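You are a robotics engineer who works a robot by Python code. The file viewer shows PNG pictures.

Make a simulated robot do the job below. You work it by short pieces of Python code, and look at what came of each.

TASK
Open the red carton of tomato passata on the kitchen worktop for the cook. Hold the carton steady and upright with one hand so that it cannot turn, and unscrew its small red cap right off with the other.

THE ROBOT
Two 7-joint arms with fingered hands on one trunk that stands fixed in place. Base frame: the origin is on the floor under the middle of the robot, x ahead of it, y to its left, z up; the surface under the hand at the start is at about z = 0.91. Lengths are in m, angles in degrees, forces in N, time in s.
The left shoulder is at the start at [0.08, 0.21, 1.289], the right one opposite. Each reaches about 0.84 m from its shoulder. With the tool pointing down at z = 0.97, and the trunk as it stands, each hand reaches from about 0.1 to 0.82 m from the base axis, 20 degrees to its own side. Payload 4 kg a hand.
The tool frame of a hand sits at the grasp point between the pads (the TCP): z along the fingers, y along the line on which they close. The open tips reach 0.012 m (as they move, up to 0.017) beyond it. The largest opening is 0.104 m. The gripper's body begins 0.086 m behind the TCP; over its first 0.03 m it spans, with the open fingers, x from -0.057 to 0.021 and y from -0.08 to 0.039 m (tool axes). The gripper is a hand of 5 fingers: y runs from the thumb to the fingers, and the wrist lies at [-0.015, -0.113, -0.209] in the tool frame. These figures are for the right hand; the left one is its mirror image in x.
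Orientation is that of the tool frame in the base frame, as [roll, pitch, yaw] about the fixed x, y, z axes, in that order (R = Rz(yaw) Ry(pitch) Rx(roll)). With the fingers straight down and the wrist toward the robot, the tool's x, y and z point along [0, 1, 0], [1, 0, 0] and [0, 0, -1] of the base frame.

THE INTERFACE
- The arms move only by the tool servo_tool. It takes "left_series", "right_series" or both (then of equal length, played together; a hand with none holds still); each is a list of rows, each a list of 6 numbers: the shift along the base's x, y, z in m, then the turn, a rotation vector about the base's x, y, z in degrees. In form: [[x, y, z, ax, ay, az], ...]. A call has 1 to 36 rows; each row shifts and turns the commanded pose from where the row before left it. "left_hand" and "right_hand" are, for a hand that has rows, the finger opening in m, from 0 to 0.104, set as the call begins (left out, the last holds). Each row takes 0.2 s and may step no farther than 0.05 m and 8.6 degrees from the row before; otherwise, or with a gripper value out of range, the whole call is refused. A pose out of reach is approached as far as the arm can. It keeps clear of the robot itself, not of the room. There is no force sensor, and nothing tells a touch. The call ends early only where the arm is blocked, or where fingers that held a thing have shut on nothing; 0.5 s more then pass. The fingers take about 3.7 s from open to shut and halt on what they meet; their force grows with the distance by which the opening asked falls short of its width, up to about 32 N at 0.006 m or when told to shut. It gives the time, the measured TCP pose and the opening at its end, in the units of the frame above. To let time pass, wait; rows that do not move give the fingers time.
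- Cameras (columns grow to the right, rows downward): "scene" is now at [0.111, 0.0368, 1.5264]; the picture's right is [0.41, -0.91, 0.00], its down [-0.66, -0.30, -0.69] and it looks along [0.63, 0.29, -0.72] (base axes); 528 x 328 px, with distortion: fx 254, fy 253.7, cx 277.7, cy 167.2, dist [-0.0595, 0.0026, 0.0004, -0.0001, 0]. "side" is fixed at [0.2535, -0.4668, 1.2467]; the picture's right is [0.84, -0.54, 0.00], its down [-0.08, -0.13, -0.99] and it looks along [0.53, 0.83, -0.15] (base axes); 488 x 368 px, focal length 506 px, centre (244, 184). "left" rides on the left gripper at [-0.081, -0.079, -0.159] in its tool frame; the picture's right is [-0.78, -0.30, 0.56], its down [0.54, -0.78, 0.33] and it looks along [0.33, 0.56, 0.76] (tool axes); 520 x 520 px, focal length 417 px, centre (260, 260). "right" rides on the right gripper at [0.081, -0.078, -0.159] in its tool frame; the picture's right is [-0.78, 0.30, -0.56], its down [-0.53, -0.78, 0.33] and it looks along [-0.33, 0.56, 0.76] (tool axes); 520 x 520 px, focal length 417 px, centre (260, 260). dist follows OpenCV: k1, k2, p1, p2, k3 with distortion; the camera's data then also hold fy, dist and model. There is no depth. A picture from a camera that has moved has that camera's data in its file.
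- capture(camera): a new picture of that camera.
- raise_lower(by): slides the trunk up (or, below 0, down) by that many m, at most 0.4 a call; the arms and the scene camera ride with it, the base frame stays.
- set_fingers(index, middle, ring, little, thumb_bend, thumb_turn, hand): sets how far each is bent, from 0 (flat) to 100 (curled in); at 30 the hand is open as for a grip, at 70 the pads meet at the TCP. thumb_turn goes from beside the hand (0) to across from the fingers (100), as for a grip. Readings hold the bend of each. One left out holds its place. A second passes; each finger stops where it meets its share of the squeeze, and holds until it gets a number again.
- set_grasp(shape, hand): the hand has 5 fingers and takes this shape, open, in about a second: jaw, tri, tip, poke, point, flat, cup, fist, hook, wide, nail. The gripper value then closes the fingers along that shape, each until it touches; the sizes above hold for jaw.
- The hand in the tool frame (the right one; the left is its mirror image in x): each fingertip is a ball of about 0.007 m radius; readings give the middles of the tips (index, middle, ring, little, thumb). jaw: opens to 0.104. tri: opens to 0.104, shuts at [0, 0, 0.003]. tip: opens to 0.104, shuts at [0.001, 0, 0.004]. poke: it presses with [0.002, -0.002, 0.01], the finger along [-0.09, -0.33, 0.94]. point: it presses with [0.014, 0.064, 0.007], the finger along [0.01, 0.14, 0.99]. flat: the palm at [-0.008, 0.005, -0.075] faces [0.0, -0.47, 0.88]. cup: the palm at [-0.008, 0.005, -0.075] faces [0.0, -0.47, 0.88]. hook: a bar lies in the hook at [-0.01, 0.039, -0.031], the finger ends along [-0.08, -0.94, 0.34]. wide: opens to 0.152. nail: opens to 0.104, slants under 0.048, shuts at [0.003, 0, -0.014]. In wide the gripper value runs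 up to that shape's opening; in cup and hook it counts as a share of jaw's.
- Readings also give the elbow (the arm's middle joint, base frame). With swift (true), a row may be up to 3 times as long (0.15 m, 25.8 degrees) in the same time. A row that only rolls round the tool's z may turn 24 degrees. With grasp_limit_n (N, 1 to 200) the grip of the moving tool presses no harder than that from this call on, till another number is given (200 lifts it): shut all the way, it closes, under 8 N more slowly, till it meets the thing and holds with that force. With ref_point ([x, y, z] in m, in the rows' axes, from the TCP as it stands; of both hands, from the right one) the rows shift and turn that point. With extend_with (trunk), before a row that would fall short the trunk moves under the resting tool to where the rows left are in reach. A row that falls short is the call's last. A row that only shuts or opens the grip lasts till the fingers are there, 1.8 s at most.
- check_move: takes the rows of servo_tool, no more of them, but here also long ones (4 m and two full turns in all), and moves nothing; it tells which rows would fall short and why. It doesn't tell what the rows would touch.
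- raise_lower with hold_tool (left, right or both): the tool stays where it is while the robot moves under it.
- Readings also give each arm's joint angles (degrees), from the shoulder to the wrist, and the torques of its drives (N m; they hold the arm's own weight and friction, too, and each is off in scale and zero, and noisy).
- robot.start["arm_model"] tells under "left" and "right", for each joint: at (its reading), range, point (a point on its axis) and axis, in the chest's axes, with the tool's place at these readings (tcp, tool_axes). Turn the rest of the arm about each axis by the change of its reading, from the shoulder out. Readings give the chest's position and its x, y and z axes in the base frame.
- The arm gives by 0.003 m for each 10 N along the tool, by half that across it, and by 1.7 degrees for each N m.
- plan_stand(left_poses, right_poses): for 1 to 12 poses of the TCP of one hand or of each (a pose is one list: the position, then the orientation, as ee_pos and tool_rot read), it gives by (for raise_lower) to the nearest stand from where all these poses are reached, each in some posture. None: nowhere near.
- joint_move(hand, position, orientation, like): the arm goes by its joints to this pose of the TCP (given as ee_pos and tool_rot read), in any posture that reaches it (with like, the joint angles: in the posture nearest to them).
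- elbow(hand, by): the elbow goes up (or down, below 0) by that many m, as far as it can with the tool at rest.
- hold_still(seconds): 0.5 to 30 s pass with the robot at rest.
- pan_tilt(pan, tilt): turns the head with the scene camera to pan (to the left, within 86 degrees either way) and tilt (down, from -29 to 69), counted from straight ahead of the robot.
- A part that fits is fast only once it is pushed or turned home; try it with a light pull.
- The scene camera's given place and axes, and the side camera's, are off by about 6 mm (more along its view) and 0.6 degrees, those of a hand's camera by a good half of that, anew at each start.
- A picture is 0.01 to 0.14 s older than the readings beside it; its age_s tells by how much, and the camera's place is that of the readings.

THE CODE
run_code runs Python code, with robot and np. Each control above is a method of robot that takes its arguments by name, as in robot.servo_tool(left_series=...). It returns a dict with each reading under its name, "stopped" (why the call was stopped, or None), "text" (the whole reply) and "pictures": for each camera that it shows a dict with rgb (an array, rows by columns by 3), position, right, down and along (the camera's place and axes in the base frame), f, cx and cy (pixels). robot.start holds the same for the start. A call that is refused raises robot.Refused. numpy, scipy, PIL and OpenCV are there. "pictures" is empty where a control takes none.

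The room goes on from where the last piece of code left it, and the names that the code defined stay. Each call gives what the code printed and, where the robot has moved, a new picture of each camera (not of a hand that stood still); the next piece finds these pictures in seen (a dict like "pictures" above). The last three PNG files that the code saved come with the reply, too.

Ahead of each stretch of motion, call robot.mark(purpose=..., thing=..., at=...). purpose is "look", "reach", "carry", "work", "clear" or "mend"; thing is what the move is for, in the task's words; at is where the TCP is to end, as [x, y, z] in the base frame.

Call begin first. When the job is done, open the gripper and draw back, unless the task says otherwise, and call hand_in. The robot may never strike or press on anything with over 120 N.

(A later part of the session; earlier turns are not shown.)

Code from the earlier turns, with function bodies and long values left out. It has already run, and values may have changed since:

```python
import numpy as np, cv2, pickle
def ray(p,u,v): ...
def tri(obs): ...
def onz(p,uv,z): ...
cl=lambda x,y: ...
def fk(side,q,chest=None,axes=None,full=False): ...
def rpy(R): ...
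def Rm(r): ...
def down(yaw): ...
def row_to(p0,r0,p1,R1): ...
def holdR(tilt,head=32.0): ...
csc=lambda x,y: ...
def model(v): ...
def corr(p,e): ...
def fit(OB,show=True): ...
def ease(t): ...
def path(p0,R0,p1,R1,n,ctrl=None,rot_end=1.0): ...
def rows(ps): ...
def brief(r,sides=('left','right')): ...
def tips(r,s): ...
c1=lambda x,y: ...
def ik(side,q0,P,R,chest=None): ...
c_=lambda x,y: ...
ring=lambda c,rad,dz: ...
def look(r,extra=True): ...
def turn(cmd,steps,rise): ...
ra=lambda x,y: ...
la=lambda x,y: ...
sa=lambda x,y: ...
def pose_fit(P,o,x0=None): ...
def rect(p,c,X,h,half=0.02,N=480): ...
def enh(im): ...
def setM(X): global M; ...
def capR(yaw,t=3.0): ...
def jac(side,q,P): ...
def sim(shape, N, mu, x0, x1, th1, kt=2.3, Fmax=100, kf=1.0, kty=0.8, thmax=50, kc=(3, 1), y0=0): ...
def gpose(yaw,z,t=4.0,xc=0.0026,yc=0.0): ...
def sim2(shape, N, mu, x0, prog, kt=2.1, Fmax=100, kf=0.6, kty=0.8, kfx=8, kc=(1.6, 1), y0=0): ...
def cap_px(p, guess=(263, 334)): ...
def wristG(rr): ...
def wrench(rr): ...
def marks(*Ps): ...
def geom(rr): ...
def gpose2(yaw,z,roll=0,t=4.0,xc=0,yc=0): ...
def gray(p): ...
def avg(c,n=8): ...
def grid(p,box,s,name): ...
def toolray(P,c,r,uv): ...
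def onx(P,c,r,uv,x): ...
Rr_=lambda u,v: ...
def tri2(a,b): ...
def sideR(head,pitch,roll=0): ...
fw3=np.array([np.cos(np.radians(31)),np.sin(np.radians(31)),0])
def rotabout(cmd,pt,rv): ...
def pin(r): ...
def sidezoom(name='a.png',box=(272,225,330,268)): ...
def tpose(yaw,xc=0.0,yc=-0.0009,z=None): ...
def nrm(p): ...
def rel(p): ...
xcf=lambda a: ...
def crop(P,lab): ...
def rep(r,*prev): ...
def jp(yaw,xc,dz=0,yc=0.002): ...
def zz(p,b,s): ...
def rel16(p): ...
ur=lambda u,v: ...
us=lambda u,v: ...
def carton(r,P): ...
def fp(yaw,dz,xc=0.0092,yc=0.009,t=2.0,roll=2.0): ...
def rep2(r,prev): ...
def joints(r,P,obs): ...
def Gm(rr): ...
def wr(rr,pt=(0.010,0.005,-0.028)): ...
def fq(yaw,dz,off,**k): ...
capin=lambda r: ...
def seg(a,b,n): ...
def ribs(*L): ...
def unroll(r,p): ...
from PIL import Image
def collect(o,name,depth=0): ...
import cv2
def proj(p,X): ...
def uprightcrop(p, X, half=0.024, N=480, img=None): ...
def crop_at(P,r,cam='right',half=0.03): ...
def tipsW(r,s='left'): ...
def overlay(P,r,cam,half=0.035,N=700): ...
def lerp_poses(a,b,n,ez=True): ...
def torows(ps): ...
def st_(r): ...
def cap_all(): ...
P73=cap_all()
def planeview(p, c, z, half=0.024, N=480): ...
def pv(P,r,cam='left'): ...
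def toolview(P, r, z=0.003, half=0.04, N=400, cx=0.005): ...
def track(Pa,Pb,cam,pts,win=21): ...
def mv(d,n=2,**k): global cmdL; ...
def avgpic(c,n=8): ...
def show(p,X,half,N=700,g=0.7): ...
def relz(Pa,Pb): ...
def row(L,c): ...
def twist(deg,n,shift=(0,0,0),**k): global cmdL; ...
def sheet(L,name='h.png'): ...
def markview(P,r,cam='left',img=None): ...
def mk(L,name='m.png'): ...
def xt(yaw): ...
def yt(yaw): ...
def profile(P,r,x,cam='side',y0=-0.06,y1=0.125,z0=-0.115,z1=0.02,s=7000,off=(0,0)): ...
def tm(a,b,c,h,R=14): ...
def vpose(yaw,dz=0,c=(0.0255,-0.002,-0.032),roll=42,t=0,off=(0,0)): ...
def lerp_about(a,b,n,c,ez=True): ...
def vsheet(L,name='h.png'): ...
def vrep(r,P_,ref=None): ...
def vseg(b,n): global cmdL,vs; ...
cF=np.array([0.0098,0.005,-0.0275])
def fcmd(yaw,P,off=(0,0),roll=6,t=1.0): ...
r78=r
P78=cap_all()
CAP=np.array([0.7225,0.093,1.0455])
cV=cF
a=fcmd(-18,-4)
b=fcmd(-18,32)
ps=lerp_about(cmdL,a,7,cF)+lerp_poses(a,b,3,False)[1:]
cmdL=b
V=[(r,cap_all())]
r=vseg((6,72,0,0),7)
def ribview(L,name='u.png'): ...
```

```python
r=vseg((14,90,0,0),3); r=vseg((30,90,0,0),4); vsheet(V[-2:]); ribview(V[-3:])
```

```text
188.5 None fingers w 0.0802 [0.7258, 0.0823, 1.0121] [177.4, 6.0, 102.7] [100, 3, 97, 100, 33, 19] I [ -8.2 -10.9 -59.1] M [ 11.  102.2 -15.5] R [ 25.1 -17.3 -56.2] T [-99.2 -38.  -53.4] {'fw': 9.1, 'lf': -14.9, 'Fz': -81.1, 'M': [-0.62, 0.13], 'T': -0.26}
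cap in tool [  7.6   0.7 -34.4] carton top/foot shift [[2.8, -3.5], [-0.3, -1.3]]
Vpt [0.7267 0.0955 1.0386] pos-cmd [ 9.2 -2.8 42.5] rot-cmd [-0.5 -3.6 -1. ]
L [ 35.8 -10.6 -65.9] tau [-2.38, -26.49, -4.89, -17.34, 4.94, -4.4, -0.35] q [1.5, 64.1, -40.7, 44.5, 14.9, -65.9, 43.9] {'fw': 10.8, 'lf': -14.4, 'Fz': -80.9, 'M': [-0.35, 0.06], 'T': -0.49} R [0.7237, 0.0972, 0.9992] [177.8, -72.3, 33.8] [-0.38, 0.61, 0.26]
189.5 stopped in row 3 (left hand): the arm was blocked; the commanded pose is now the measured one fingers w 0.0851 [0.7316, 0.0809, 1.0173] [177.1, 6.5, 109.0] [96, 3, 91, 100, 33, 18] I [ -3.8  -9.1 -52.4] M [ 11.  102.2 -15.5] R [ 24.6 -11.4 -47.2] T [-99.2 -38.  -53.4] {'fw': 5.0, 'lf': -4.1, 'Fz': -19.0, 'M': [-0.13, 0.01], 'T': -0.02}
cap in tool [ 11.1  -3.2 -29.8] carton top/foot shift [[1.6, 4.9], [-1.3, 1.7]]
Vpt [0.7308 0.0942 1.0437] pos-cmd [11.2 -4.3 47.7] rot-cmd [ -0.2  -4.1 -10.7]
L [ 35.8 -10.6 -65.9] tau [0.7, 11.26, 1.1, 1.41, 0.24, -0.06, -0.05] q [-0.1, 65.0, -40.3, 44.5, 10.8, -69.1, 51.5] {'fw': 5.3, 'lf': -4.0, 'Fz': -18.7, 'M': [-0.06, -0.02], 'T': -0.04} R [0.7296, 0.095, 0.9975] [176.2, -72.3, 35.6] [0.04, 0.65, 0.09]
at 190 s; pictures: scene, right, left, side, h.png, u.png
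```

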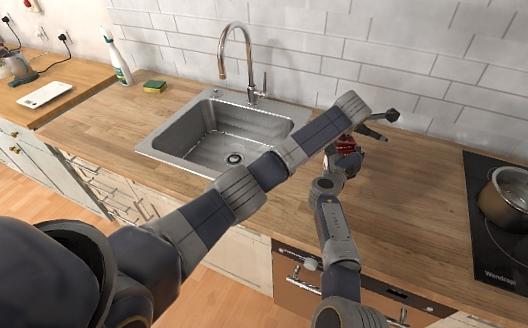

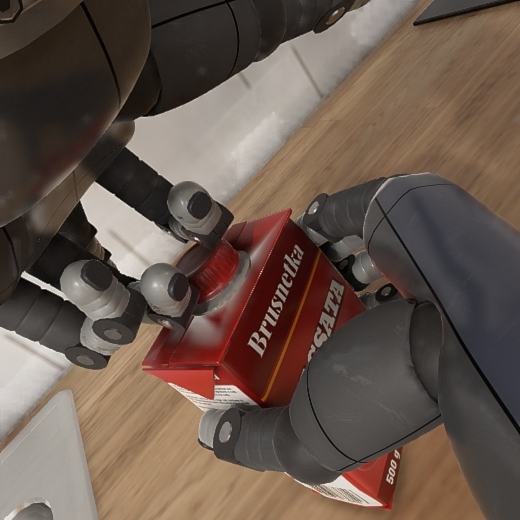

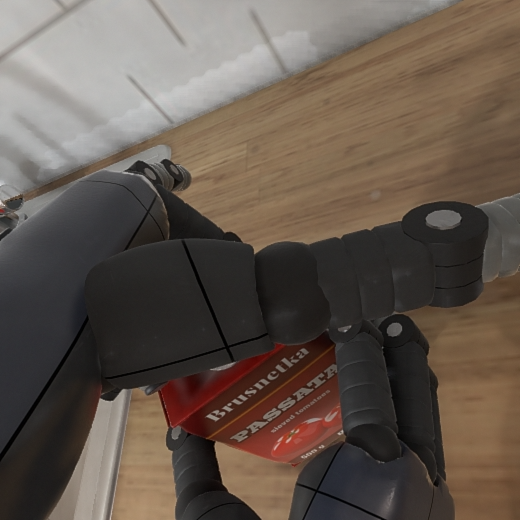

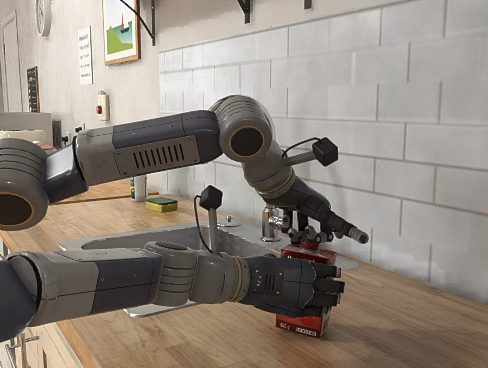

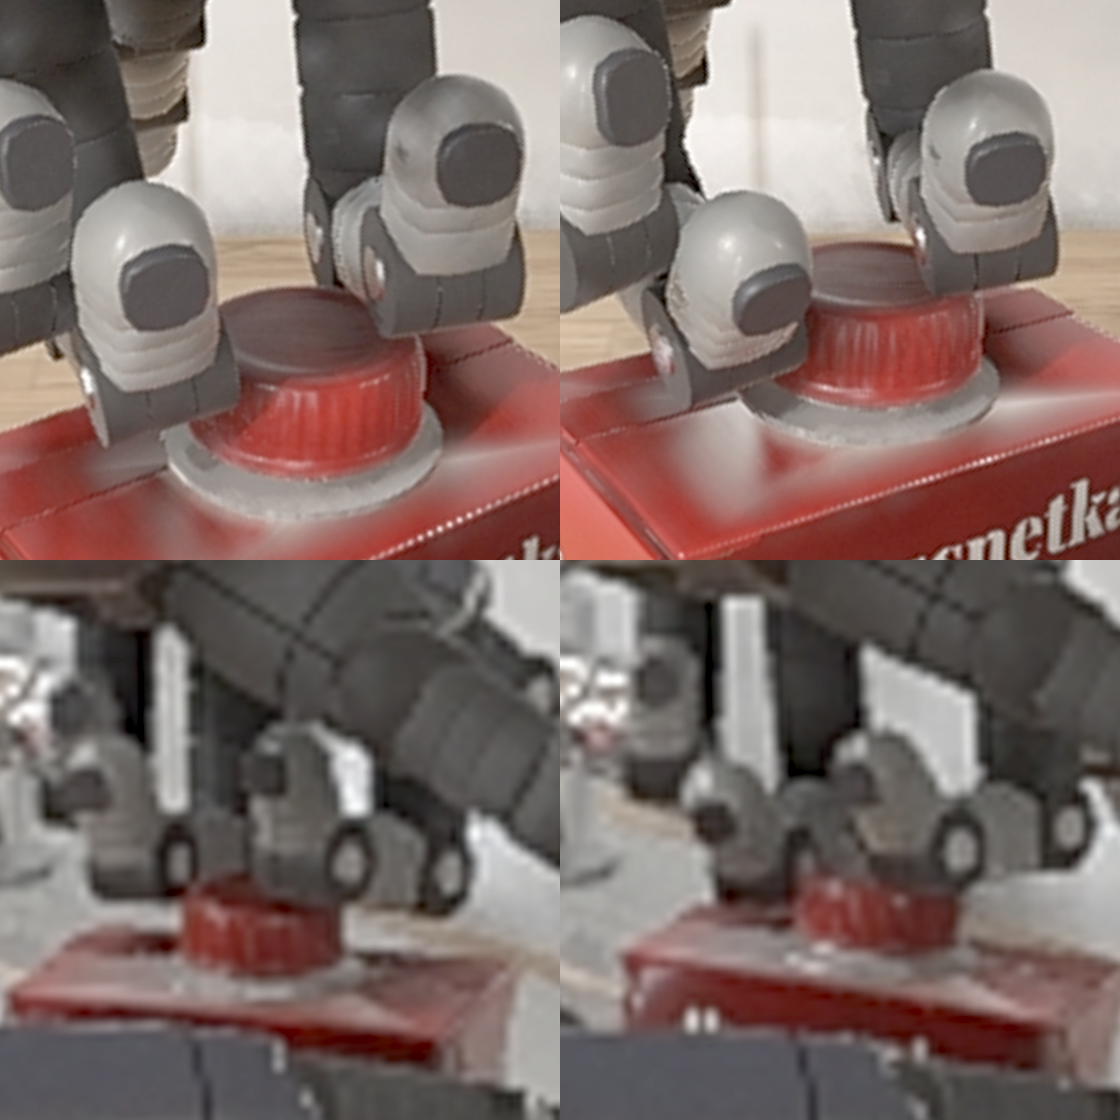

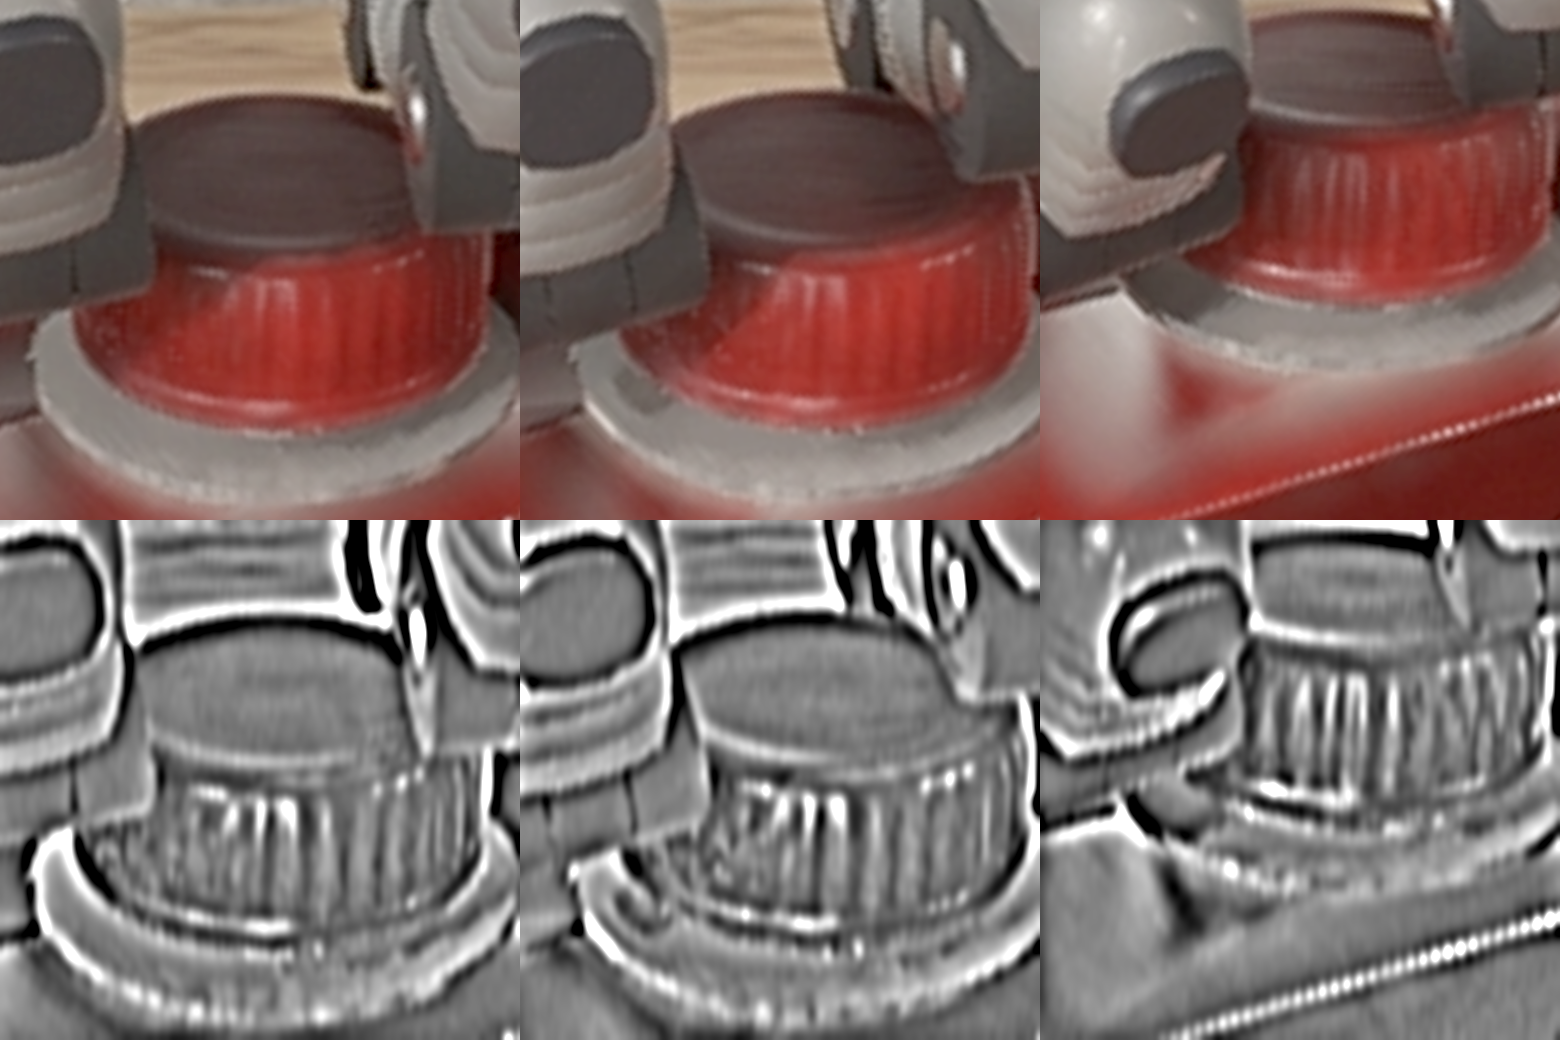

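```python
robot.mark(purpose='mend',thing='red carton of tomato passata',at=[0.722,0.078,1.05])
b_=-np.array(fw3)
rws=[list(np.r_[b_*0.004,0,0,0]),list(np.r_[b_*0.005,0,0,0]),list(np.r_[b_*0.002+[0,0,0.005],0,0,0]),[0,0,0.011,0,0,0],[0,0,0.016,0,0,0],[0,0,0.012,0,0,0]]
r=robot.servo_tool(left_series=[[float(x) for x in w] for w in rws]); st_(r); r79=r; P79=cap_all()
cmdL=(np.array(r['left_ee_pos']),Rm(r['left_tool_rot'])); vrep(r79,P79)
A={c:avgpic(c,4) for c in ('right',)}
def capzoom(p,X=None):
    im=show(p,CAP+[0,0,-0.005] if X is None else X,0.02,520,0.8)
    g=im[...,1].astype(np.float32)+im[...,2]; e=cv2.GaussianBlur(g,(0,0),2)-cv2.GaussianBlur(g,(0,0),9)
    return np.vstack([im,np.dstack([np.clip(128+e*7,0,255).astype(np.uint8)]*3)])
Image.fromarray(np.hstack([capzoom(P73['right']),capzoom(P78['right']),capzoom(A['right'])])).save('m.png')
```

```text
191.6 None fingers w 0.0872 [0.7181, 0.0773, 1.0541] [177.8, 6.3, 109.5] [86, 3, 80, 100, 33, 18] I [ -5.8  -2.2 -34.3] M [ 11.  102.2 -15.5] R [ 27.4  -2.1 -26.8] T [-99.2 -38.  -53.4] {'fw': 0.7, 'lf': -0.6, 'Fz': -1.2, 'M': [0.0, -0.01], 'T': 0.06}
cap in tool [14.2  9.1  7.4] carton top/foot shift [[0.0, 0.2], [1.3, 0.0]]
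Vpt [0.7175 0.0907 1.0805] pos-cmd [0. 0. 0.] rot-cmd [0. 0. 0.]
L [ 35.8 -10.6 -65.9] tau [0.43, 22.03, 2.37, 6.12, -0.84, 0.7, 0.03] q [0.1, 66.6, -39.2, 49.7, 11.1, -76.3, 51.1] {'fw': 0.7, 'lf': -0.6, 'Fz': -1.1, 'M': [0.01, -0.01], 'T': 0.07} R [0.7286, 0.0981, 0.9963] [177.3, -72.2, 34.3] [-0.07, 0.3, 0.03]
at 192 s; pictures: scene, left, side, m.png
```

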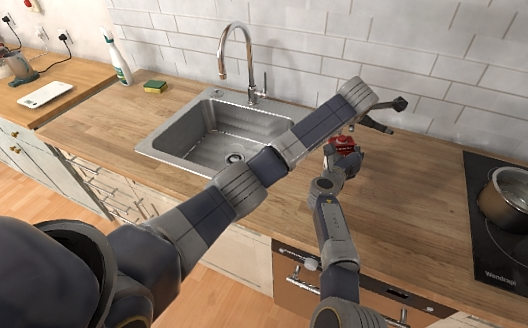

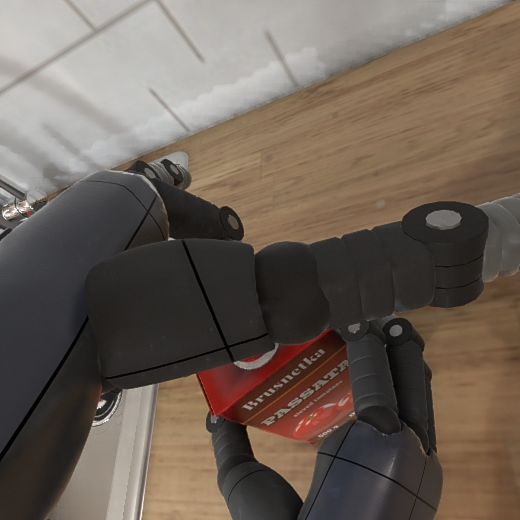

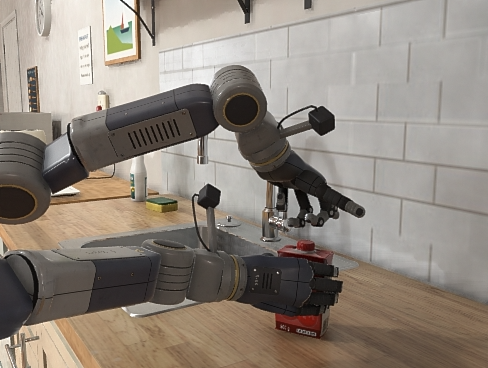

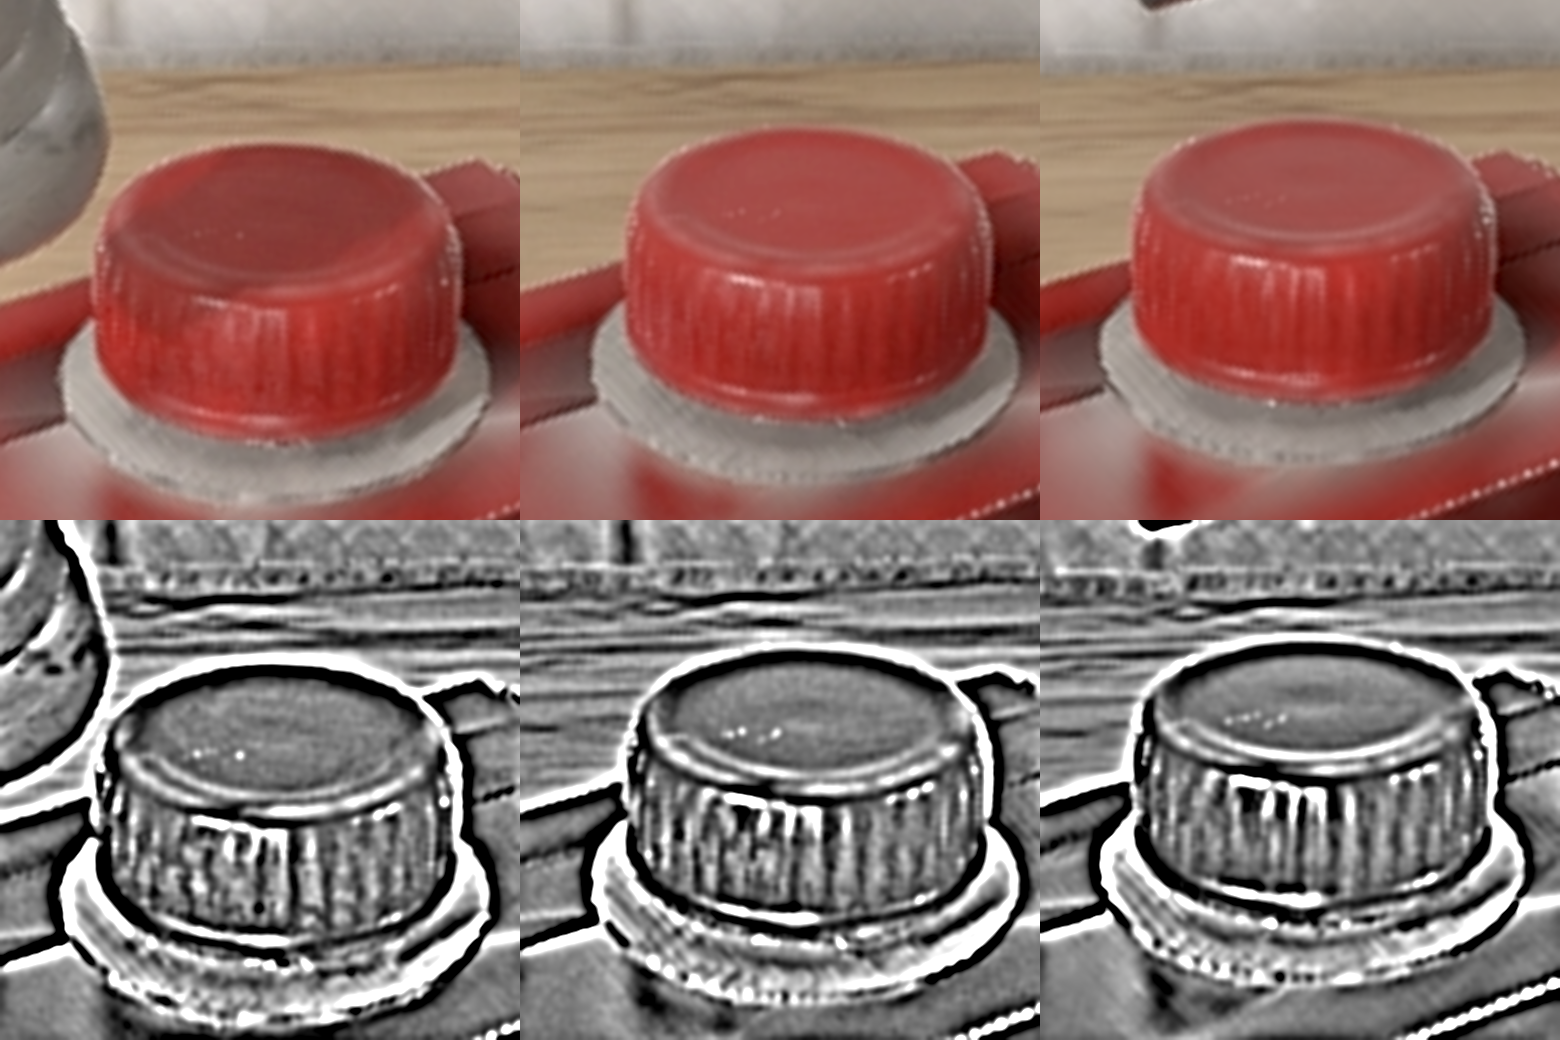

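```python
print(V[-1][0]['text'][:400])
for k in range(2):
    r=robot.hold_still(seconds=0.5); st_(r)
print(r['text'])
```

```text
time: 189.5
left_ee_pos: [0.7316, 0.0809, 1.0173]
left_tool_rot: [177.1, 6.5, 109.0]
left_gripper_width: 0.0851
left_shape: fingers
left_bend: [96.0, 3.0, 91.0, 100.0, 33.0, 18.0]
left_fingertips: [[-0.0038, -0.0091, -0.0524], [0.011, 0.1022, -0.0155], [0.0246, -0.0114, -0.0472], [0.0358, -0.0106, -0.0659], [-0.0992, -0.038, -0.0534]]
left_joint angles: [-0.1, 65.0, -40.3, 44.5, 10.8, -69.1, 51.5]
192.2 None fingers w 0.0872 [0.718, 0.0774, 1.0539] [177.8, 6.3, 109.5] [86, 3, 80, 100, 33, 18] I [ -5.8  -2.2 -34.3] M [ 11.  102.2 -15.5] R [ 27.4  -2.1 -26.8] T [-99.2 -38.  -53.4] {'fw': 0.4, 'lf': -0.6, 'Fz': -0.7, 'M': [-0.01, 0.0], 'T': 0.08}
192.7 None fingers w 0.0872 [0.7196, 0.0767, 1.0535] [177.8, 6.3, 109.5] [86, 3, 80, 100, 33, 18] I [ -5.8  -2.2 -34.3] M [ 11.  102.2 -15.5] R [ 27.4  -2.1 -26.8] T [-99.2 -38.  -53.4] {'fw': -0.3, 'lf': -0.0, 'Fz': 0.5, 'M': [0.01, -0.01], 'T': 0.1}
time: 192.7
left_ee_pos: [0.7196, 0.0767, 1.0535]
left_tool_rot: [177.8, 6.3, 109.5]
left_gripper_width: 0.0872
left_shape: fingers
left_bend: [86.0, 3.0, 80.0, 100.0, 33.0, 18.0]
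left_fingertips: [[-0.0058, -0.0022, -0.0343], [0.011, 0.1022, -0.0155], [0.0274, -0.0021, -0.0268], [0.0358, -0.0106, -0.0659], [-0.0992, -0.038, -0.0534]]
left_joint angles: [0.0, 66.7, -39.1, 49.2, 11.2, -76.0, 51.0]
left_joint torques: [0.32, 22.82, 2.5, 6.71, -0.88, 0.67, 0.05]
left_elbow: [0.3493, 0.2229, 1.1591]
right_ee_pos: [0.7284, 0.0983, 0.9961]
right_tool_rot: [177.3, -72.1, 34.2]
right_gripper_width: 0.0626
right_shape: jaw
right_bend: [43.0, 43.0, 44.0, 48.0, 50.0, 99.0]
right_fingertips: [[0.0071, 0.0406, 0.0034], [-0.0102, 0.0417, 0.0033], [-0.0272, 0.0422, -0.0001], [-0.0417, 0.0376, -0.0122], [0.0012, -0.0403, 0.0023]]
right_joint angles: [-48.4, 51.6, 43.2, 33.3, -116.5, -31.8, 169.1]
right_joint torques: [0.31, 11.56, -0.47, 4.07, -0.05, 0.28, -0.03]
right_elbow: [0.223, -0.0313, 1.0907]
trunk travel left (down, up): [-0.665, 0.175]
chest position: [0.0038, 0.0003, 1.2907]
chest axes: [[1.0, 0.0, -0.0022], [0.0, 1.0, -0.0005], [0.0022, 0.0005, 1.0]]
head pan, tilt: [24.5, 46.3]
at 193 s; pictures: scene, side
```

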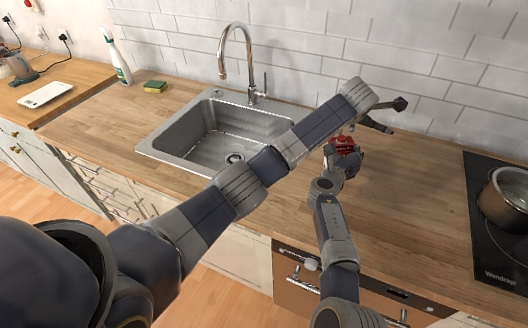

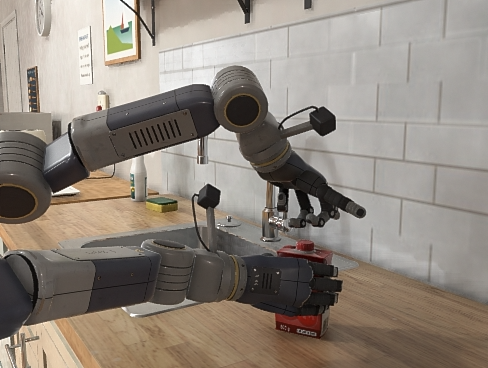

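```python
cK=np.array([-0.0255,-0.007,-0.0115]); CAP=np.array([0.7245,0.0935,1.0455])
cmdL=(np.array([0.7186,0.0771,1.0538]),Rm(r['left_tool_rot']))
hov=vpose(4,0.026,cK,roll=0,t=0)
robot.mark(purpose='reach',thing='red cap',at=[float(x) for x in vpose(0,0,cK,roll=0,t=0)[0]])
r=robot.servo_tool(left_series=torows(lerp_poses(cmdL,hov,5))); cmdL=hov; st_(r)
r=robot.set_fingers(index=78,middle=80,ring=78,little=84,thumb_bend=70,thumb_turn=48,hand='left'); st_(r)
b=vpose(0,0.020,cK,roll=0,t=0)
r=robot.servo_tool(left_series=torows(lerp_poses(cmdL,b,6))); cmdL=b; st_(r); r80=r; P80=cap_all()
a=np.hstack([show(P80['right'],CAP+[0,0,0.018],0.045,700,0.6),show(P80['side'],CAP+[0,0,0.025],0.06,700,0.6)])
Image.fromarray(a).save('h.png')
```

```text
194.0 None fingers w 0.0873 [0.73, 0.1194, 1.0598] [180.0, -0.1, 94.2] [86, 3, 80, 100, 33, 18] I [ -5.8  -2.2 -34.3] M [ 11.  102.2 -15.5] R [ 27.4  -2.1 -26.8] T [-99.2 -38.  -53.4] {'fw': -0.6, 'lf': 0.4, 'Fz': 0.6, 'M': [0.03, -0.01], 'T': 0.11}
195.3 None fingers w 0.0548 [0.7299, 0.1194, 1.0595] [180.0, 0.0, 94.3] [85, 42, 78, 89, 75, 20] I [ -5.  -15.2 -27. ] M [12.3 41.2  9.7] R [ 25.3  -8.8 -16.1] T [-72.5  -2.3 -24.1] {'fw': -0.8, 'lf': -0.1, 'Fz': 0.1, 'M': [0.06, -0.01], 'T': 0.08}
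197.0 None fingers w 0.055 [0.7318, 0.1189, 1.0526] [179.7, -0.1, 90.4] [78, 80, 78, 85, 76, 20] I [ -3.9  -8.8 -10.4] M [ 10.4 -10.1 -17.6] R [ 25.6  -8.7 -15.1] T [-73.7  -3.1 -24.5] {'fw': 0.0, 'lf': -0.0, 'Fz': -0.4, 'M': [0.0, -0.0], 'T': 0.1}
at 197 s; pictures: scene, left, side, h.png
```

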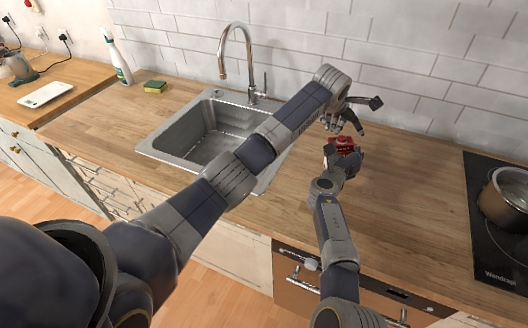

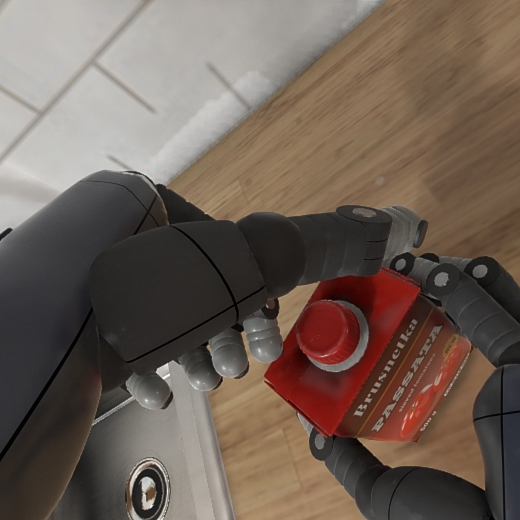

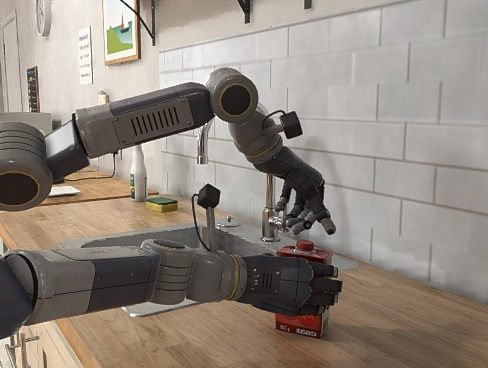

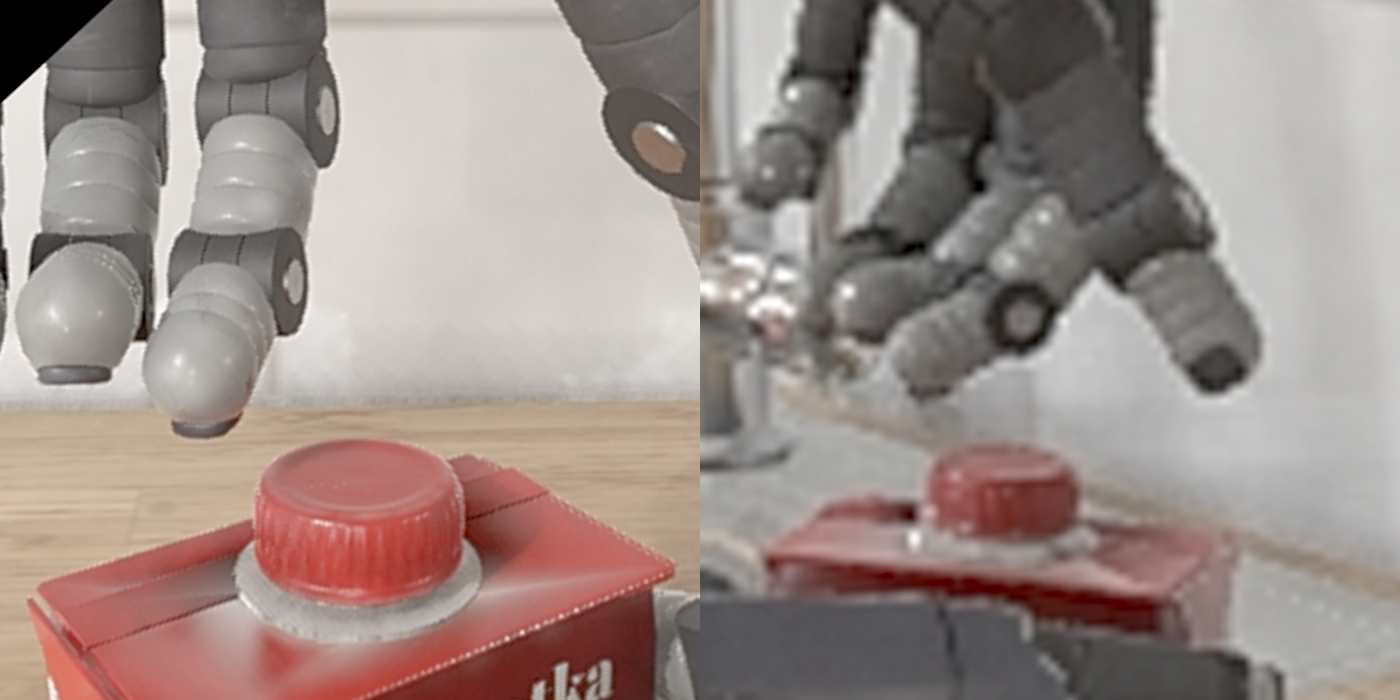

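```python
r=robot.set_fingers(thumb_turn=64,hand='left'); st_(r); r81=r; P81=cap_all()
a=np.hstack([show(P81['right'],CAP+[0,0,0.018],0.045,700,0.6),show(P81['side'],CAP+[0,0,0.025],0.06,700,0.6)])
Image.fromarray(a).save('h.png')
```

```text
198.3 None fingers w 0.0572 [0.7319, 0.1191, 1.0524] [179.7, -0.1, 90.4] [78, 80, 78, 85, 75, 21] I [ -3.9  -8.8 -10.4] M [ 10.4 -10.1 -17.6] R [ 25.6  -8.7 -15.1] T [-75.2  -2.7 -24.9] {'fw': -0.4, 'lf': -0.2, 'Fz': 0.0, 'M': [0.04, 0.0], 'T': -0.01}
at 198 s; pictures: scene, side, h.png
```

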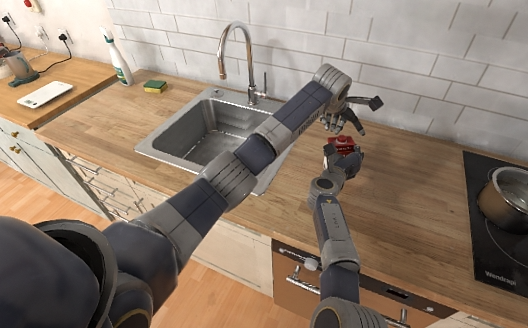

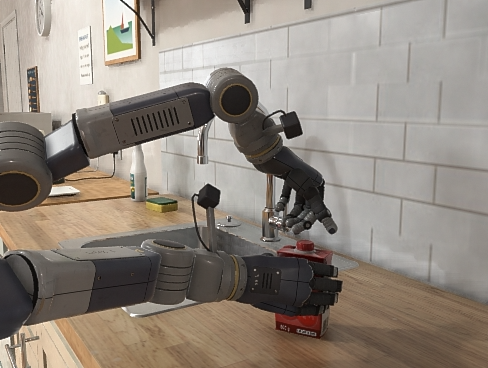

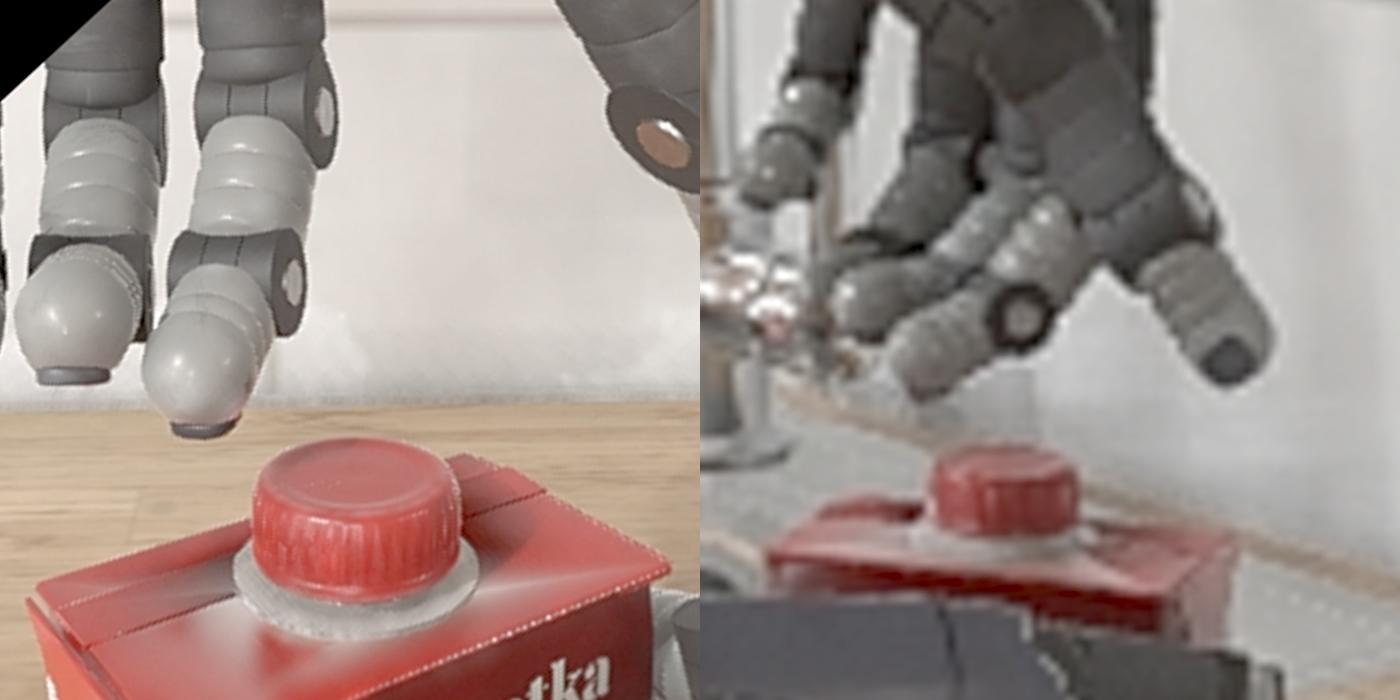

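```python
r=robot.set_fingers(thumb_bend=56,thumb_turn=64,hand='left'); st_(r); r81=r; P81=cap_all()
a=np.hstack([show(P81['right'],CAP+[0,0,0.018],0.06,700,0.6),show(P81['side'],CAP+[0,0,0.035],0.08,700,0.6)])
Image.fromarray(a).save('h.png')
```

```text
199.6 None fingers w 0.0603 [0.7319, 0.119, 1.0524] [179.7, -0.1, 90.4] [78, 80, 78, 85, 43, 24] I [ -3.9  -8.8 -10.4] M [ 10.4 -10.1 -17.6] R [ 25.6  -8.7 -15.1] T [-77.2 -19.5 -27.2] {'fw': -0.2, 'lf': 0.4, 'Fz': 0.0, 'M': [-0.03, 0.01], 'T': 0.0}
at 200 s; pictures: scene, side, h.png
```

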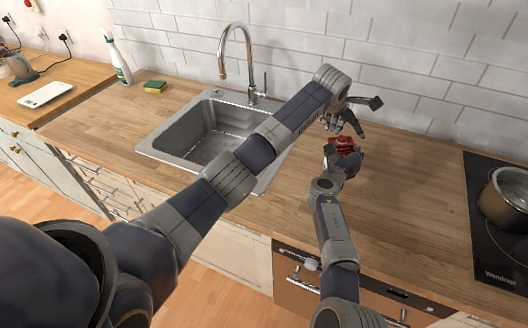

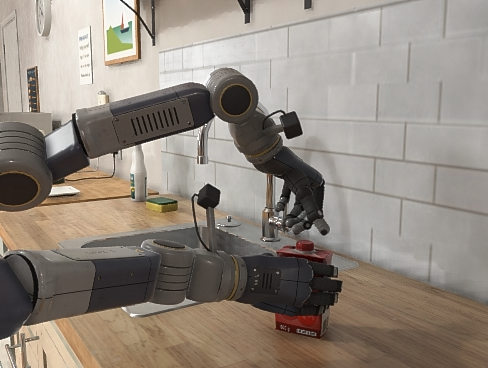

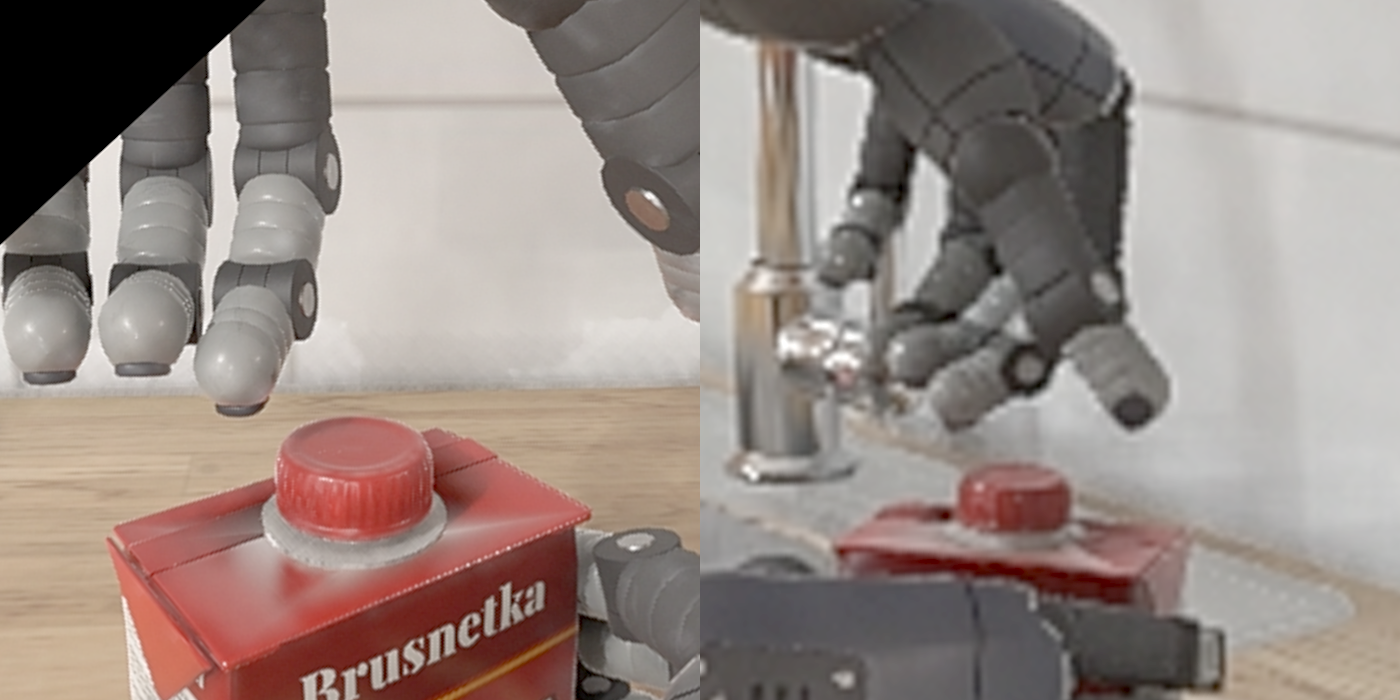

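```python
r=robot.set_fingers(thumb_bend=34,thumb_turn=75,hand='left'); st_(r); r81=r; P81=cap_all()
print(r['text'][:900]); print(r['text'][-300:])
a=np.hstack([show(P81['right'],CAP+[0,0,0.018],0.06,700,0.6),show(P81['side'],CAP+[0,0,0.035],0.08,700,0.6)])
Image.fromarray(a).save('h.png')
```

```text
200.9 None fingers w 0.0453 [0.7319, 0.119, 1.0525] [179.7, -0.1, 90.4] [78, 80, 78, 84, 34, 73] I [ -3.9  -8.8 -10.4] M [ 10.4 -10.1 -17.6] R [ 25.6  -8.7 -15.1] T [-43.3 -55.6  -4.5] {'fw': -0.6, 'lf': 0.2, 'Fz': 0.4, 'M': [0.02, 0.0], 'T': 0.05}
time: 200.9
left_ee_pos: [0.7319, 0.119, 1.0525]
left_tool_rot: [179.7, -0.1, 90.4]
left_gripper_width: 0.0453
left_shape: fingers
left_bend: [78.0, 80.0, 78.0, 84.0, 34.0, 73.0]
left_fingertips: [[-0.0039, -0.0088, -0.0104], [0.0104, -0.0101, -0.0176], [0.0256, -0.0087, -0.0151], [0.0331, -0.0128, -0.0365], [-0.0433, -0.0556, -0.0045]]
left_joint angles: [5.0, 69.2, -37.5, 44.1, 22.4, -70.3, 21.9]
left_joint torques: [0.23, 23.59, 2.55, 6.44, -0.4, 0.72, 0.04]
left_elbow: [0.3528, 0.2455, 1.1672]
right_ee_pos: [0.7285, 0.0981, 0.9964]
right_tool_rot: [177.1, -72.1, 34.3]
right_gripper_width: 0.0629
right_shape: jaw
right_bend: [44.0, 44.0, 44.0, 48.0, 50.0, 99.0]
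right_fingertips: [[0.006, 0.0416, 0.0045], [-0.0112, 0.0409, 0.0042], [-0.0278, 0.0406, -0.0001], [-0.0427, 0.0376, -0.0118], [0.0018, -0.0404, 0.0031]]
right_joint angles: [-48.4, 51.5, 43.1, 33.4, -116.6, -31.9, 169.1]
right
.1]
right_joint torques: [-0.1, 11.2, -0.41, 3.83, 0.1, 0.34, -0.03]
right_elbow: [0.223, -0.0313, 1.0907]
trunk travel left (down, up): [-0.665, 0.175]
chest position: [0.0037, 0.0004, 1.2907]
chest axes: [[1.0, 0.0, -0.0022], [0.0, 1.0, -0.0006], [0.0022, 0.0006, 1.0]]
head pan, tilt: [24.5, 46.3]
at 201 s; pictures: scene, left, side, h.png
```

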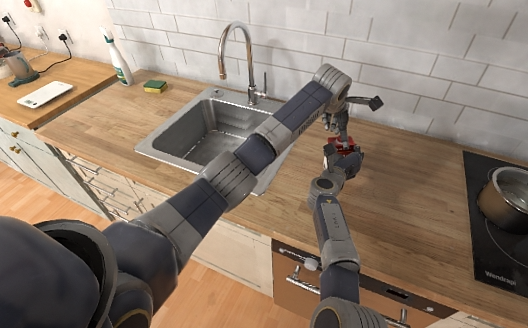

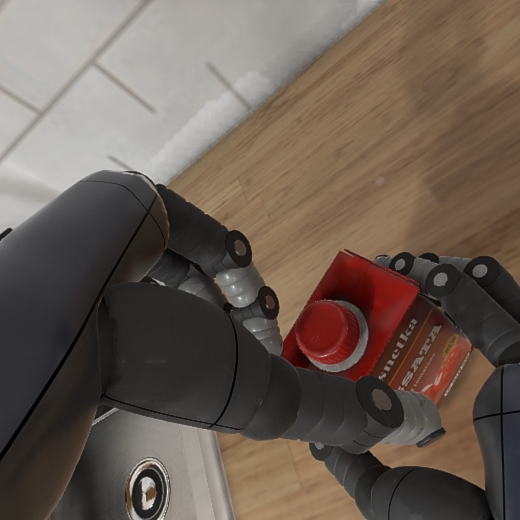

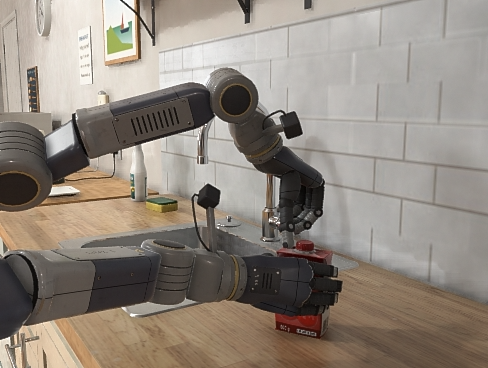

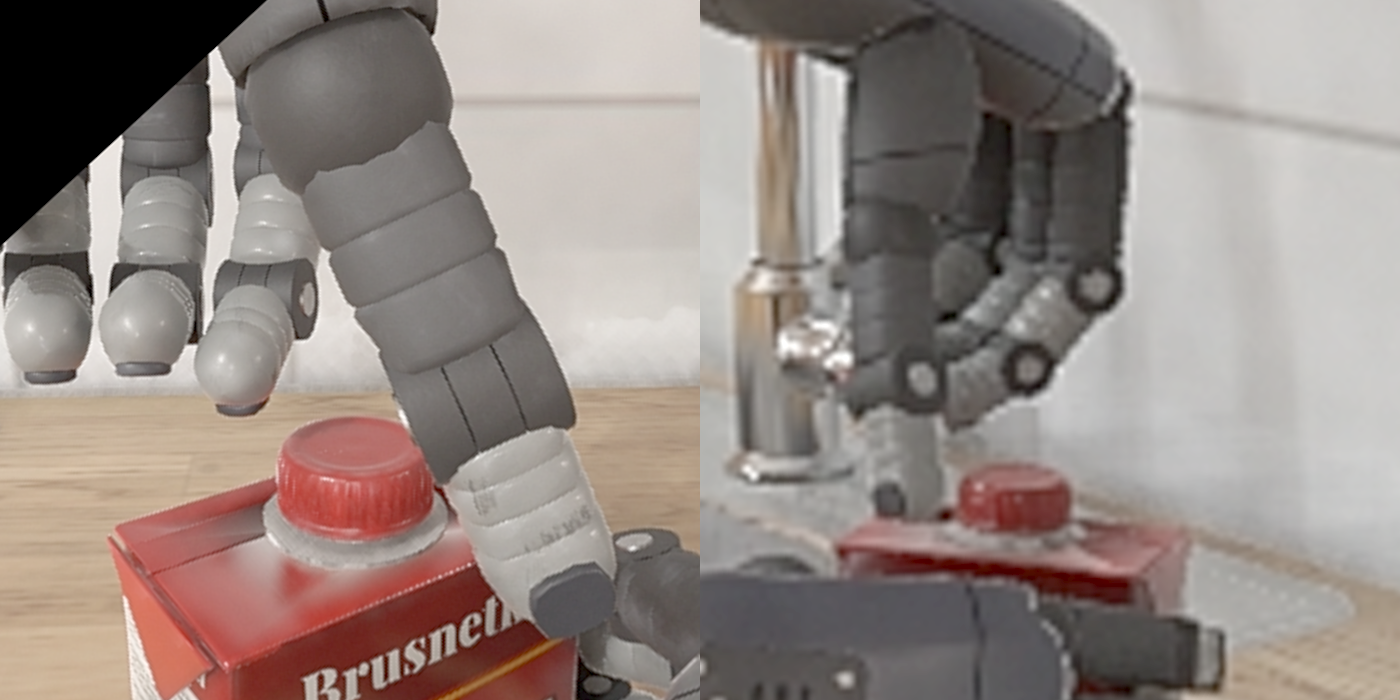

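```python
r=robot.set_fingers(thumb_bend=68,thumb_turn=72,hand='left'); st_(r); r82=r; P82=cap_all()
a=np.hstack([show(P82['right'],CAP+[0,0,0.018],0.06,700,0.6),show(P82['side'],CAP+[0,0,0.035],0.08,700,0.6)])
Image.fromarray(a).save('h.png')
```

```text
202.2 None fingers w 0.0188 [0.7319, 0.1186, 1.0525] [179.7, 0.0, 90.3] [78, 80, 78, 84, 71, 76] I [ -3.9  -8.8 -10.4] M [ 10.4 -10.1 -17.6] R [ 25.6  -8.7 -15.1] T [-37.   -4.8  -2.5] {'fw': 1.3, 'lf': 0.4, 'Fz': -0.4, 'M': [0.08, -0.02], 'T': 0.17}
at 202 s; pictures: scene, left, side, h.png
```

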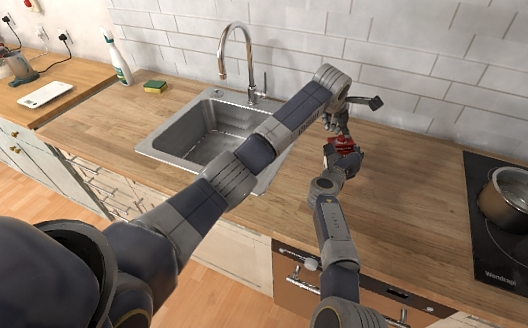

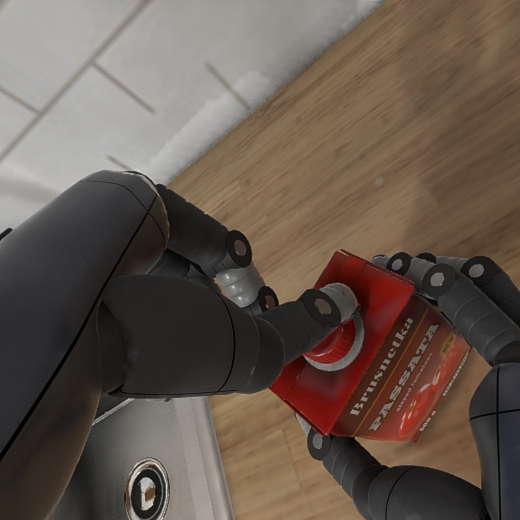

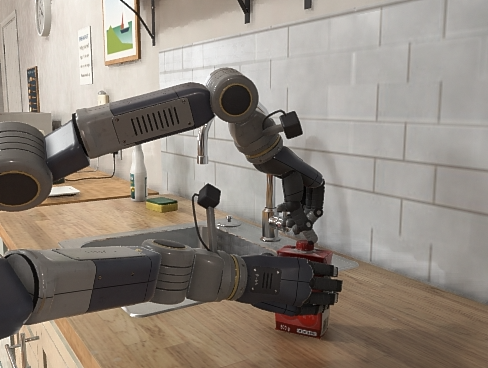

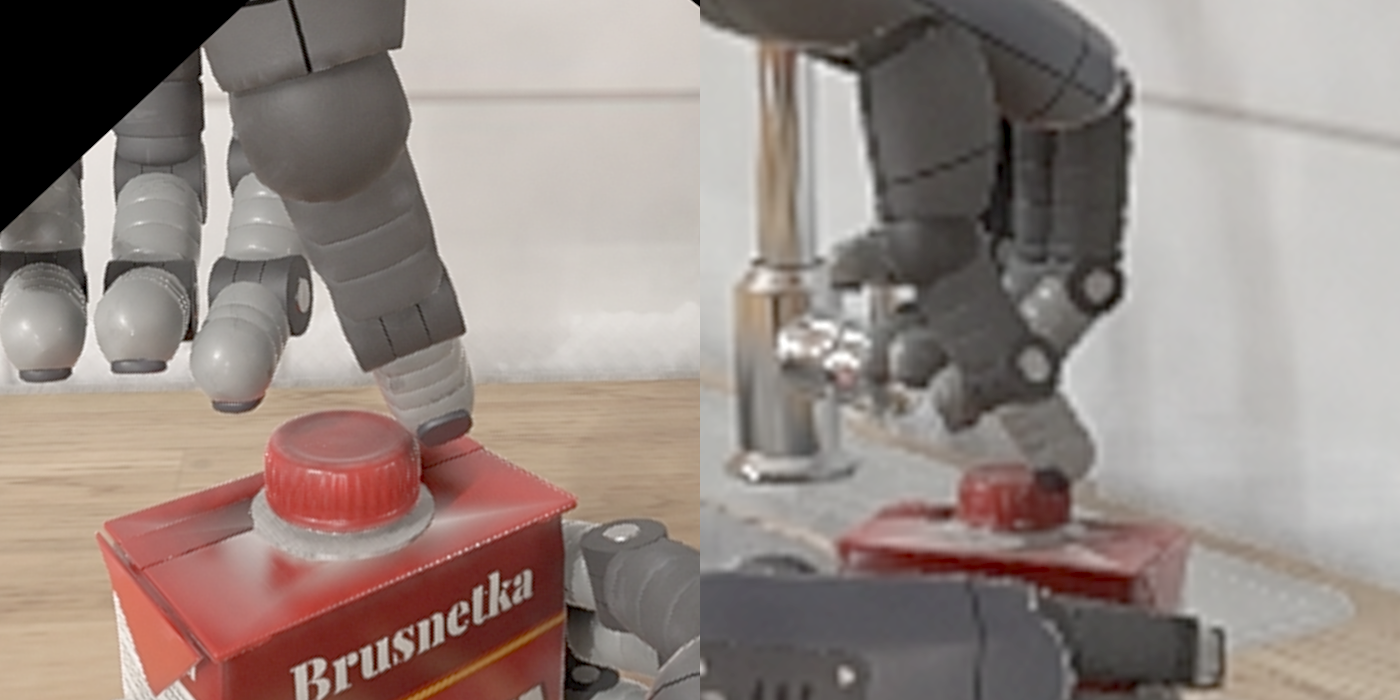

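```python
r=robot.set_fingers(index=76,middle=76,ring=75,little=78,thumb_bend=70,thumb_turn=61,hand='left'); st_(r); r83=r; P83=cap_all()
a=np.hstack([show(P83['right'],CAP+[0,0,0.018],0.06,700,0.6),show(P83['side'],CAP+[0,0,0.035],0.08,700,0.6)])
Image.fromarray(a).save('h.png')
```

```text
203.2 None fingers w 0.0283 [0.7319, 0.1191, 1.0524] [179.7, -0.1, 90.4] [76, 76, 75, 78, 70, 65] I [-5.3 -5.9 -5.8] M [10.  -3.7 -7.2] R [26.  -2.6 -9.2] T [-49.4  -9.1  -6.5] {'fw': -0.4, 'lf': 0.1, 'Fz': 0.1, 'M': [-0.0, -0.0], 'T': 0.03}
at 203 s; pictures: scene, left, side, h.png
```

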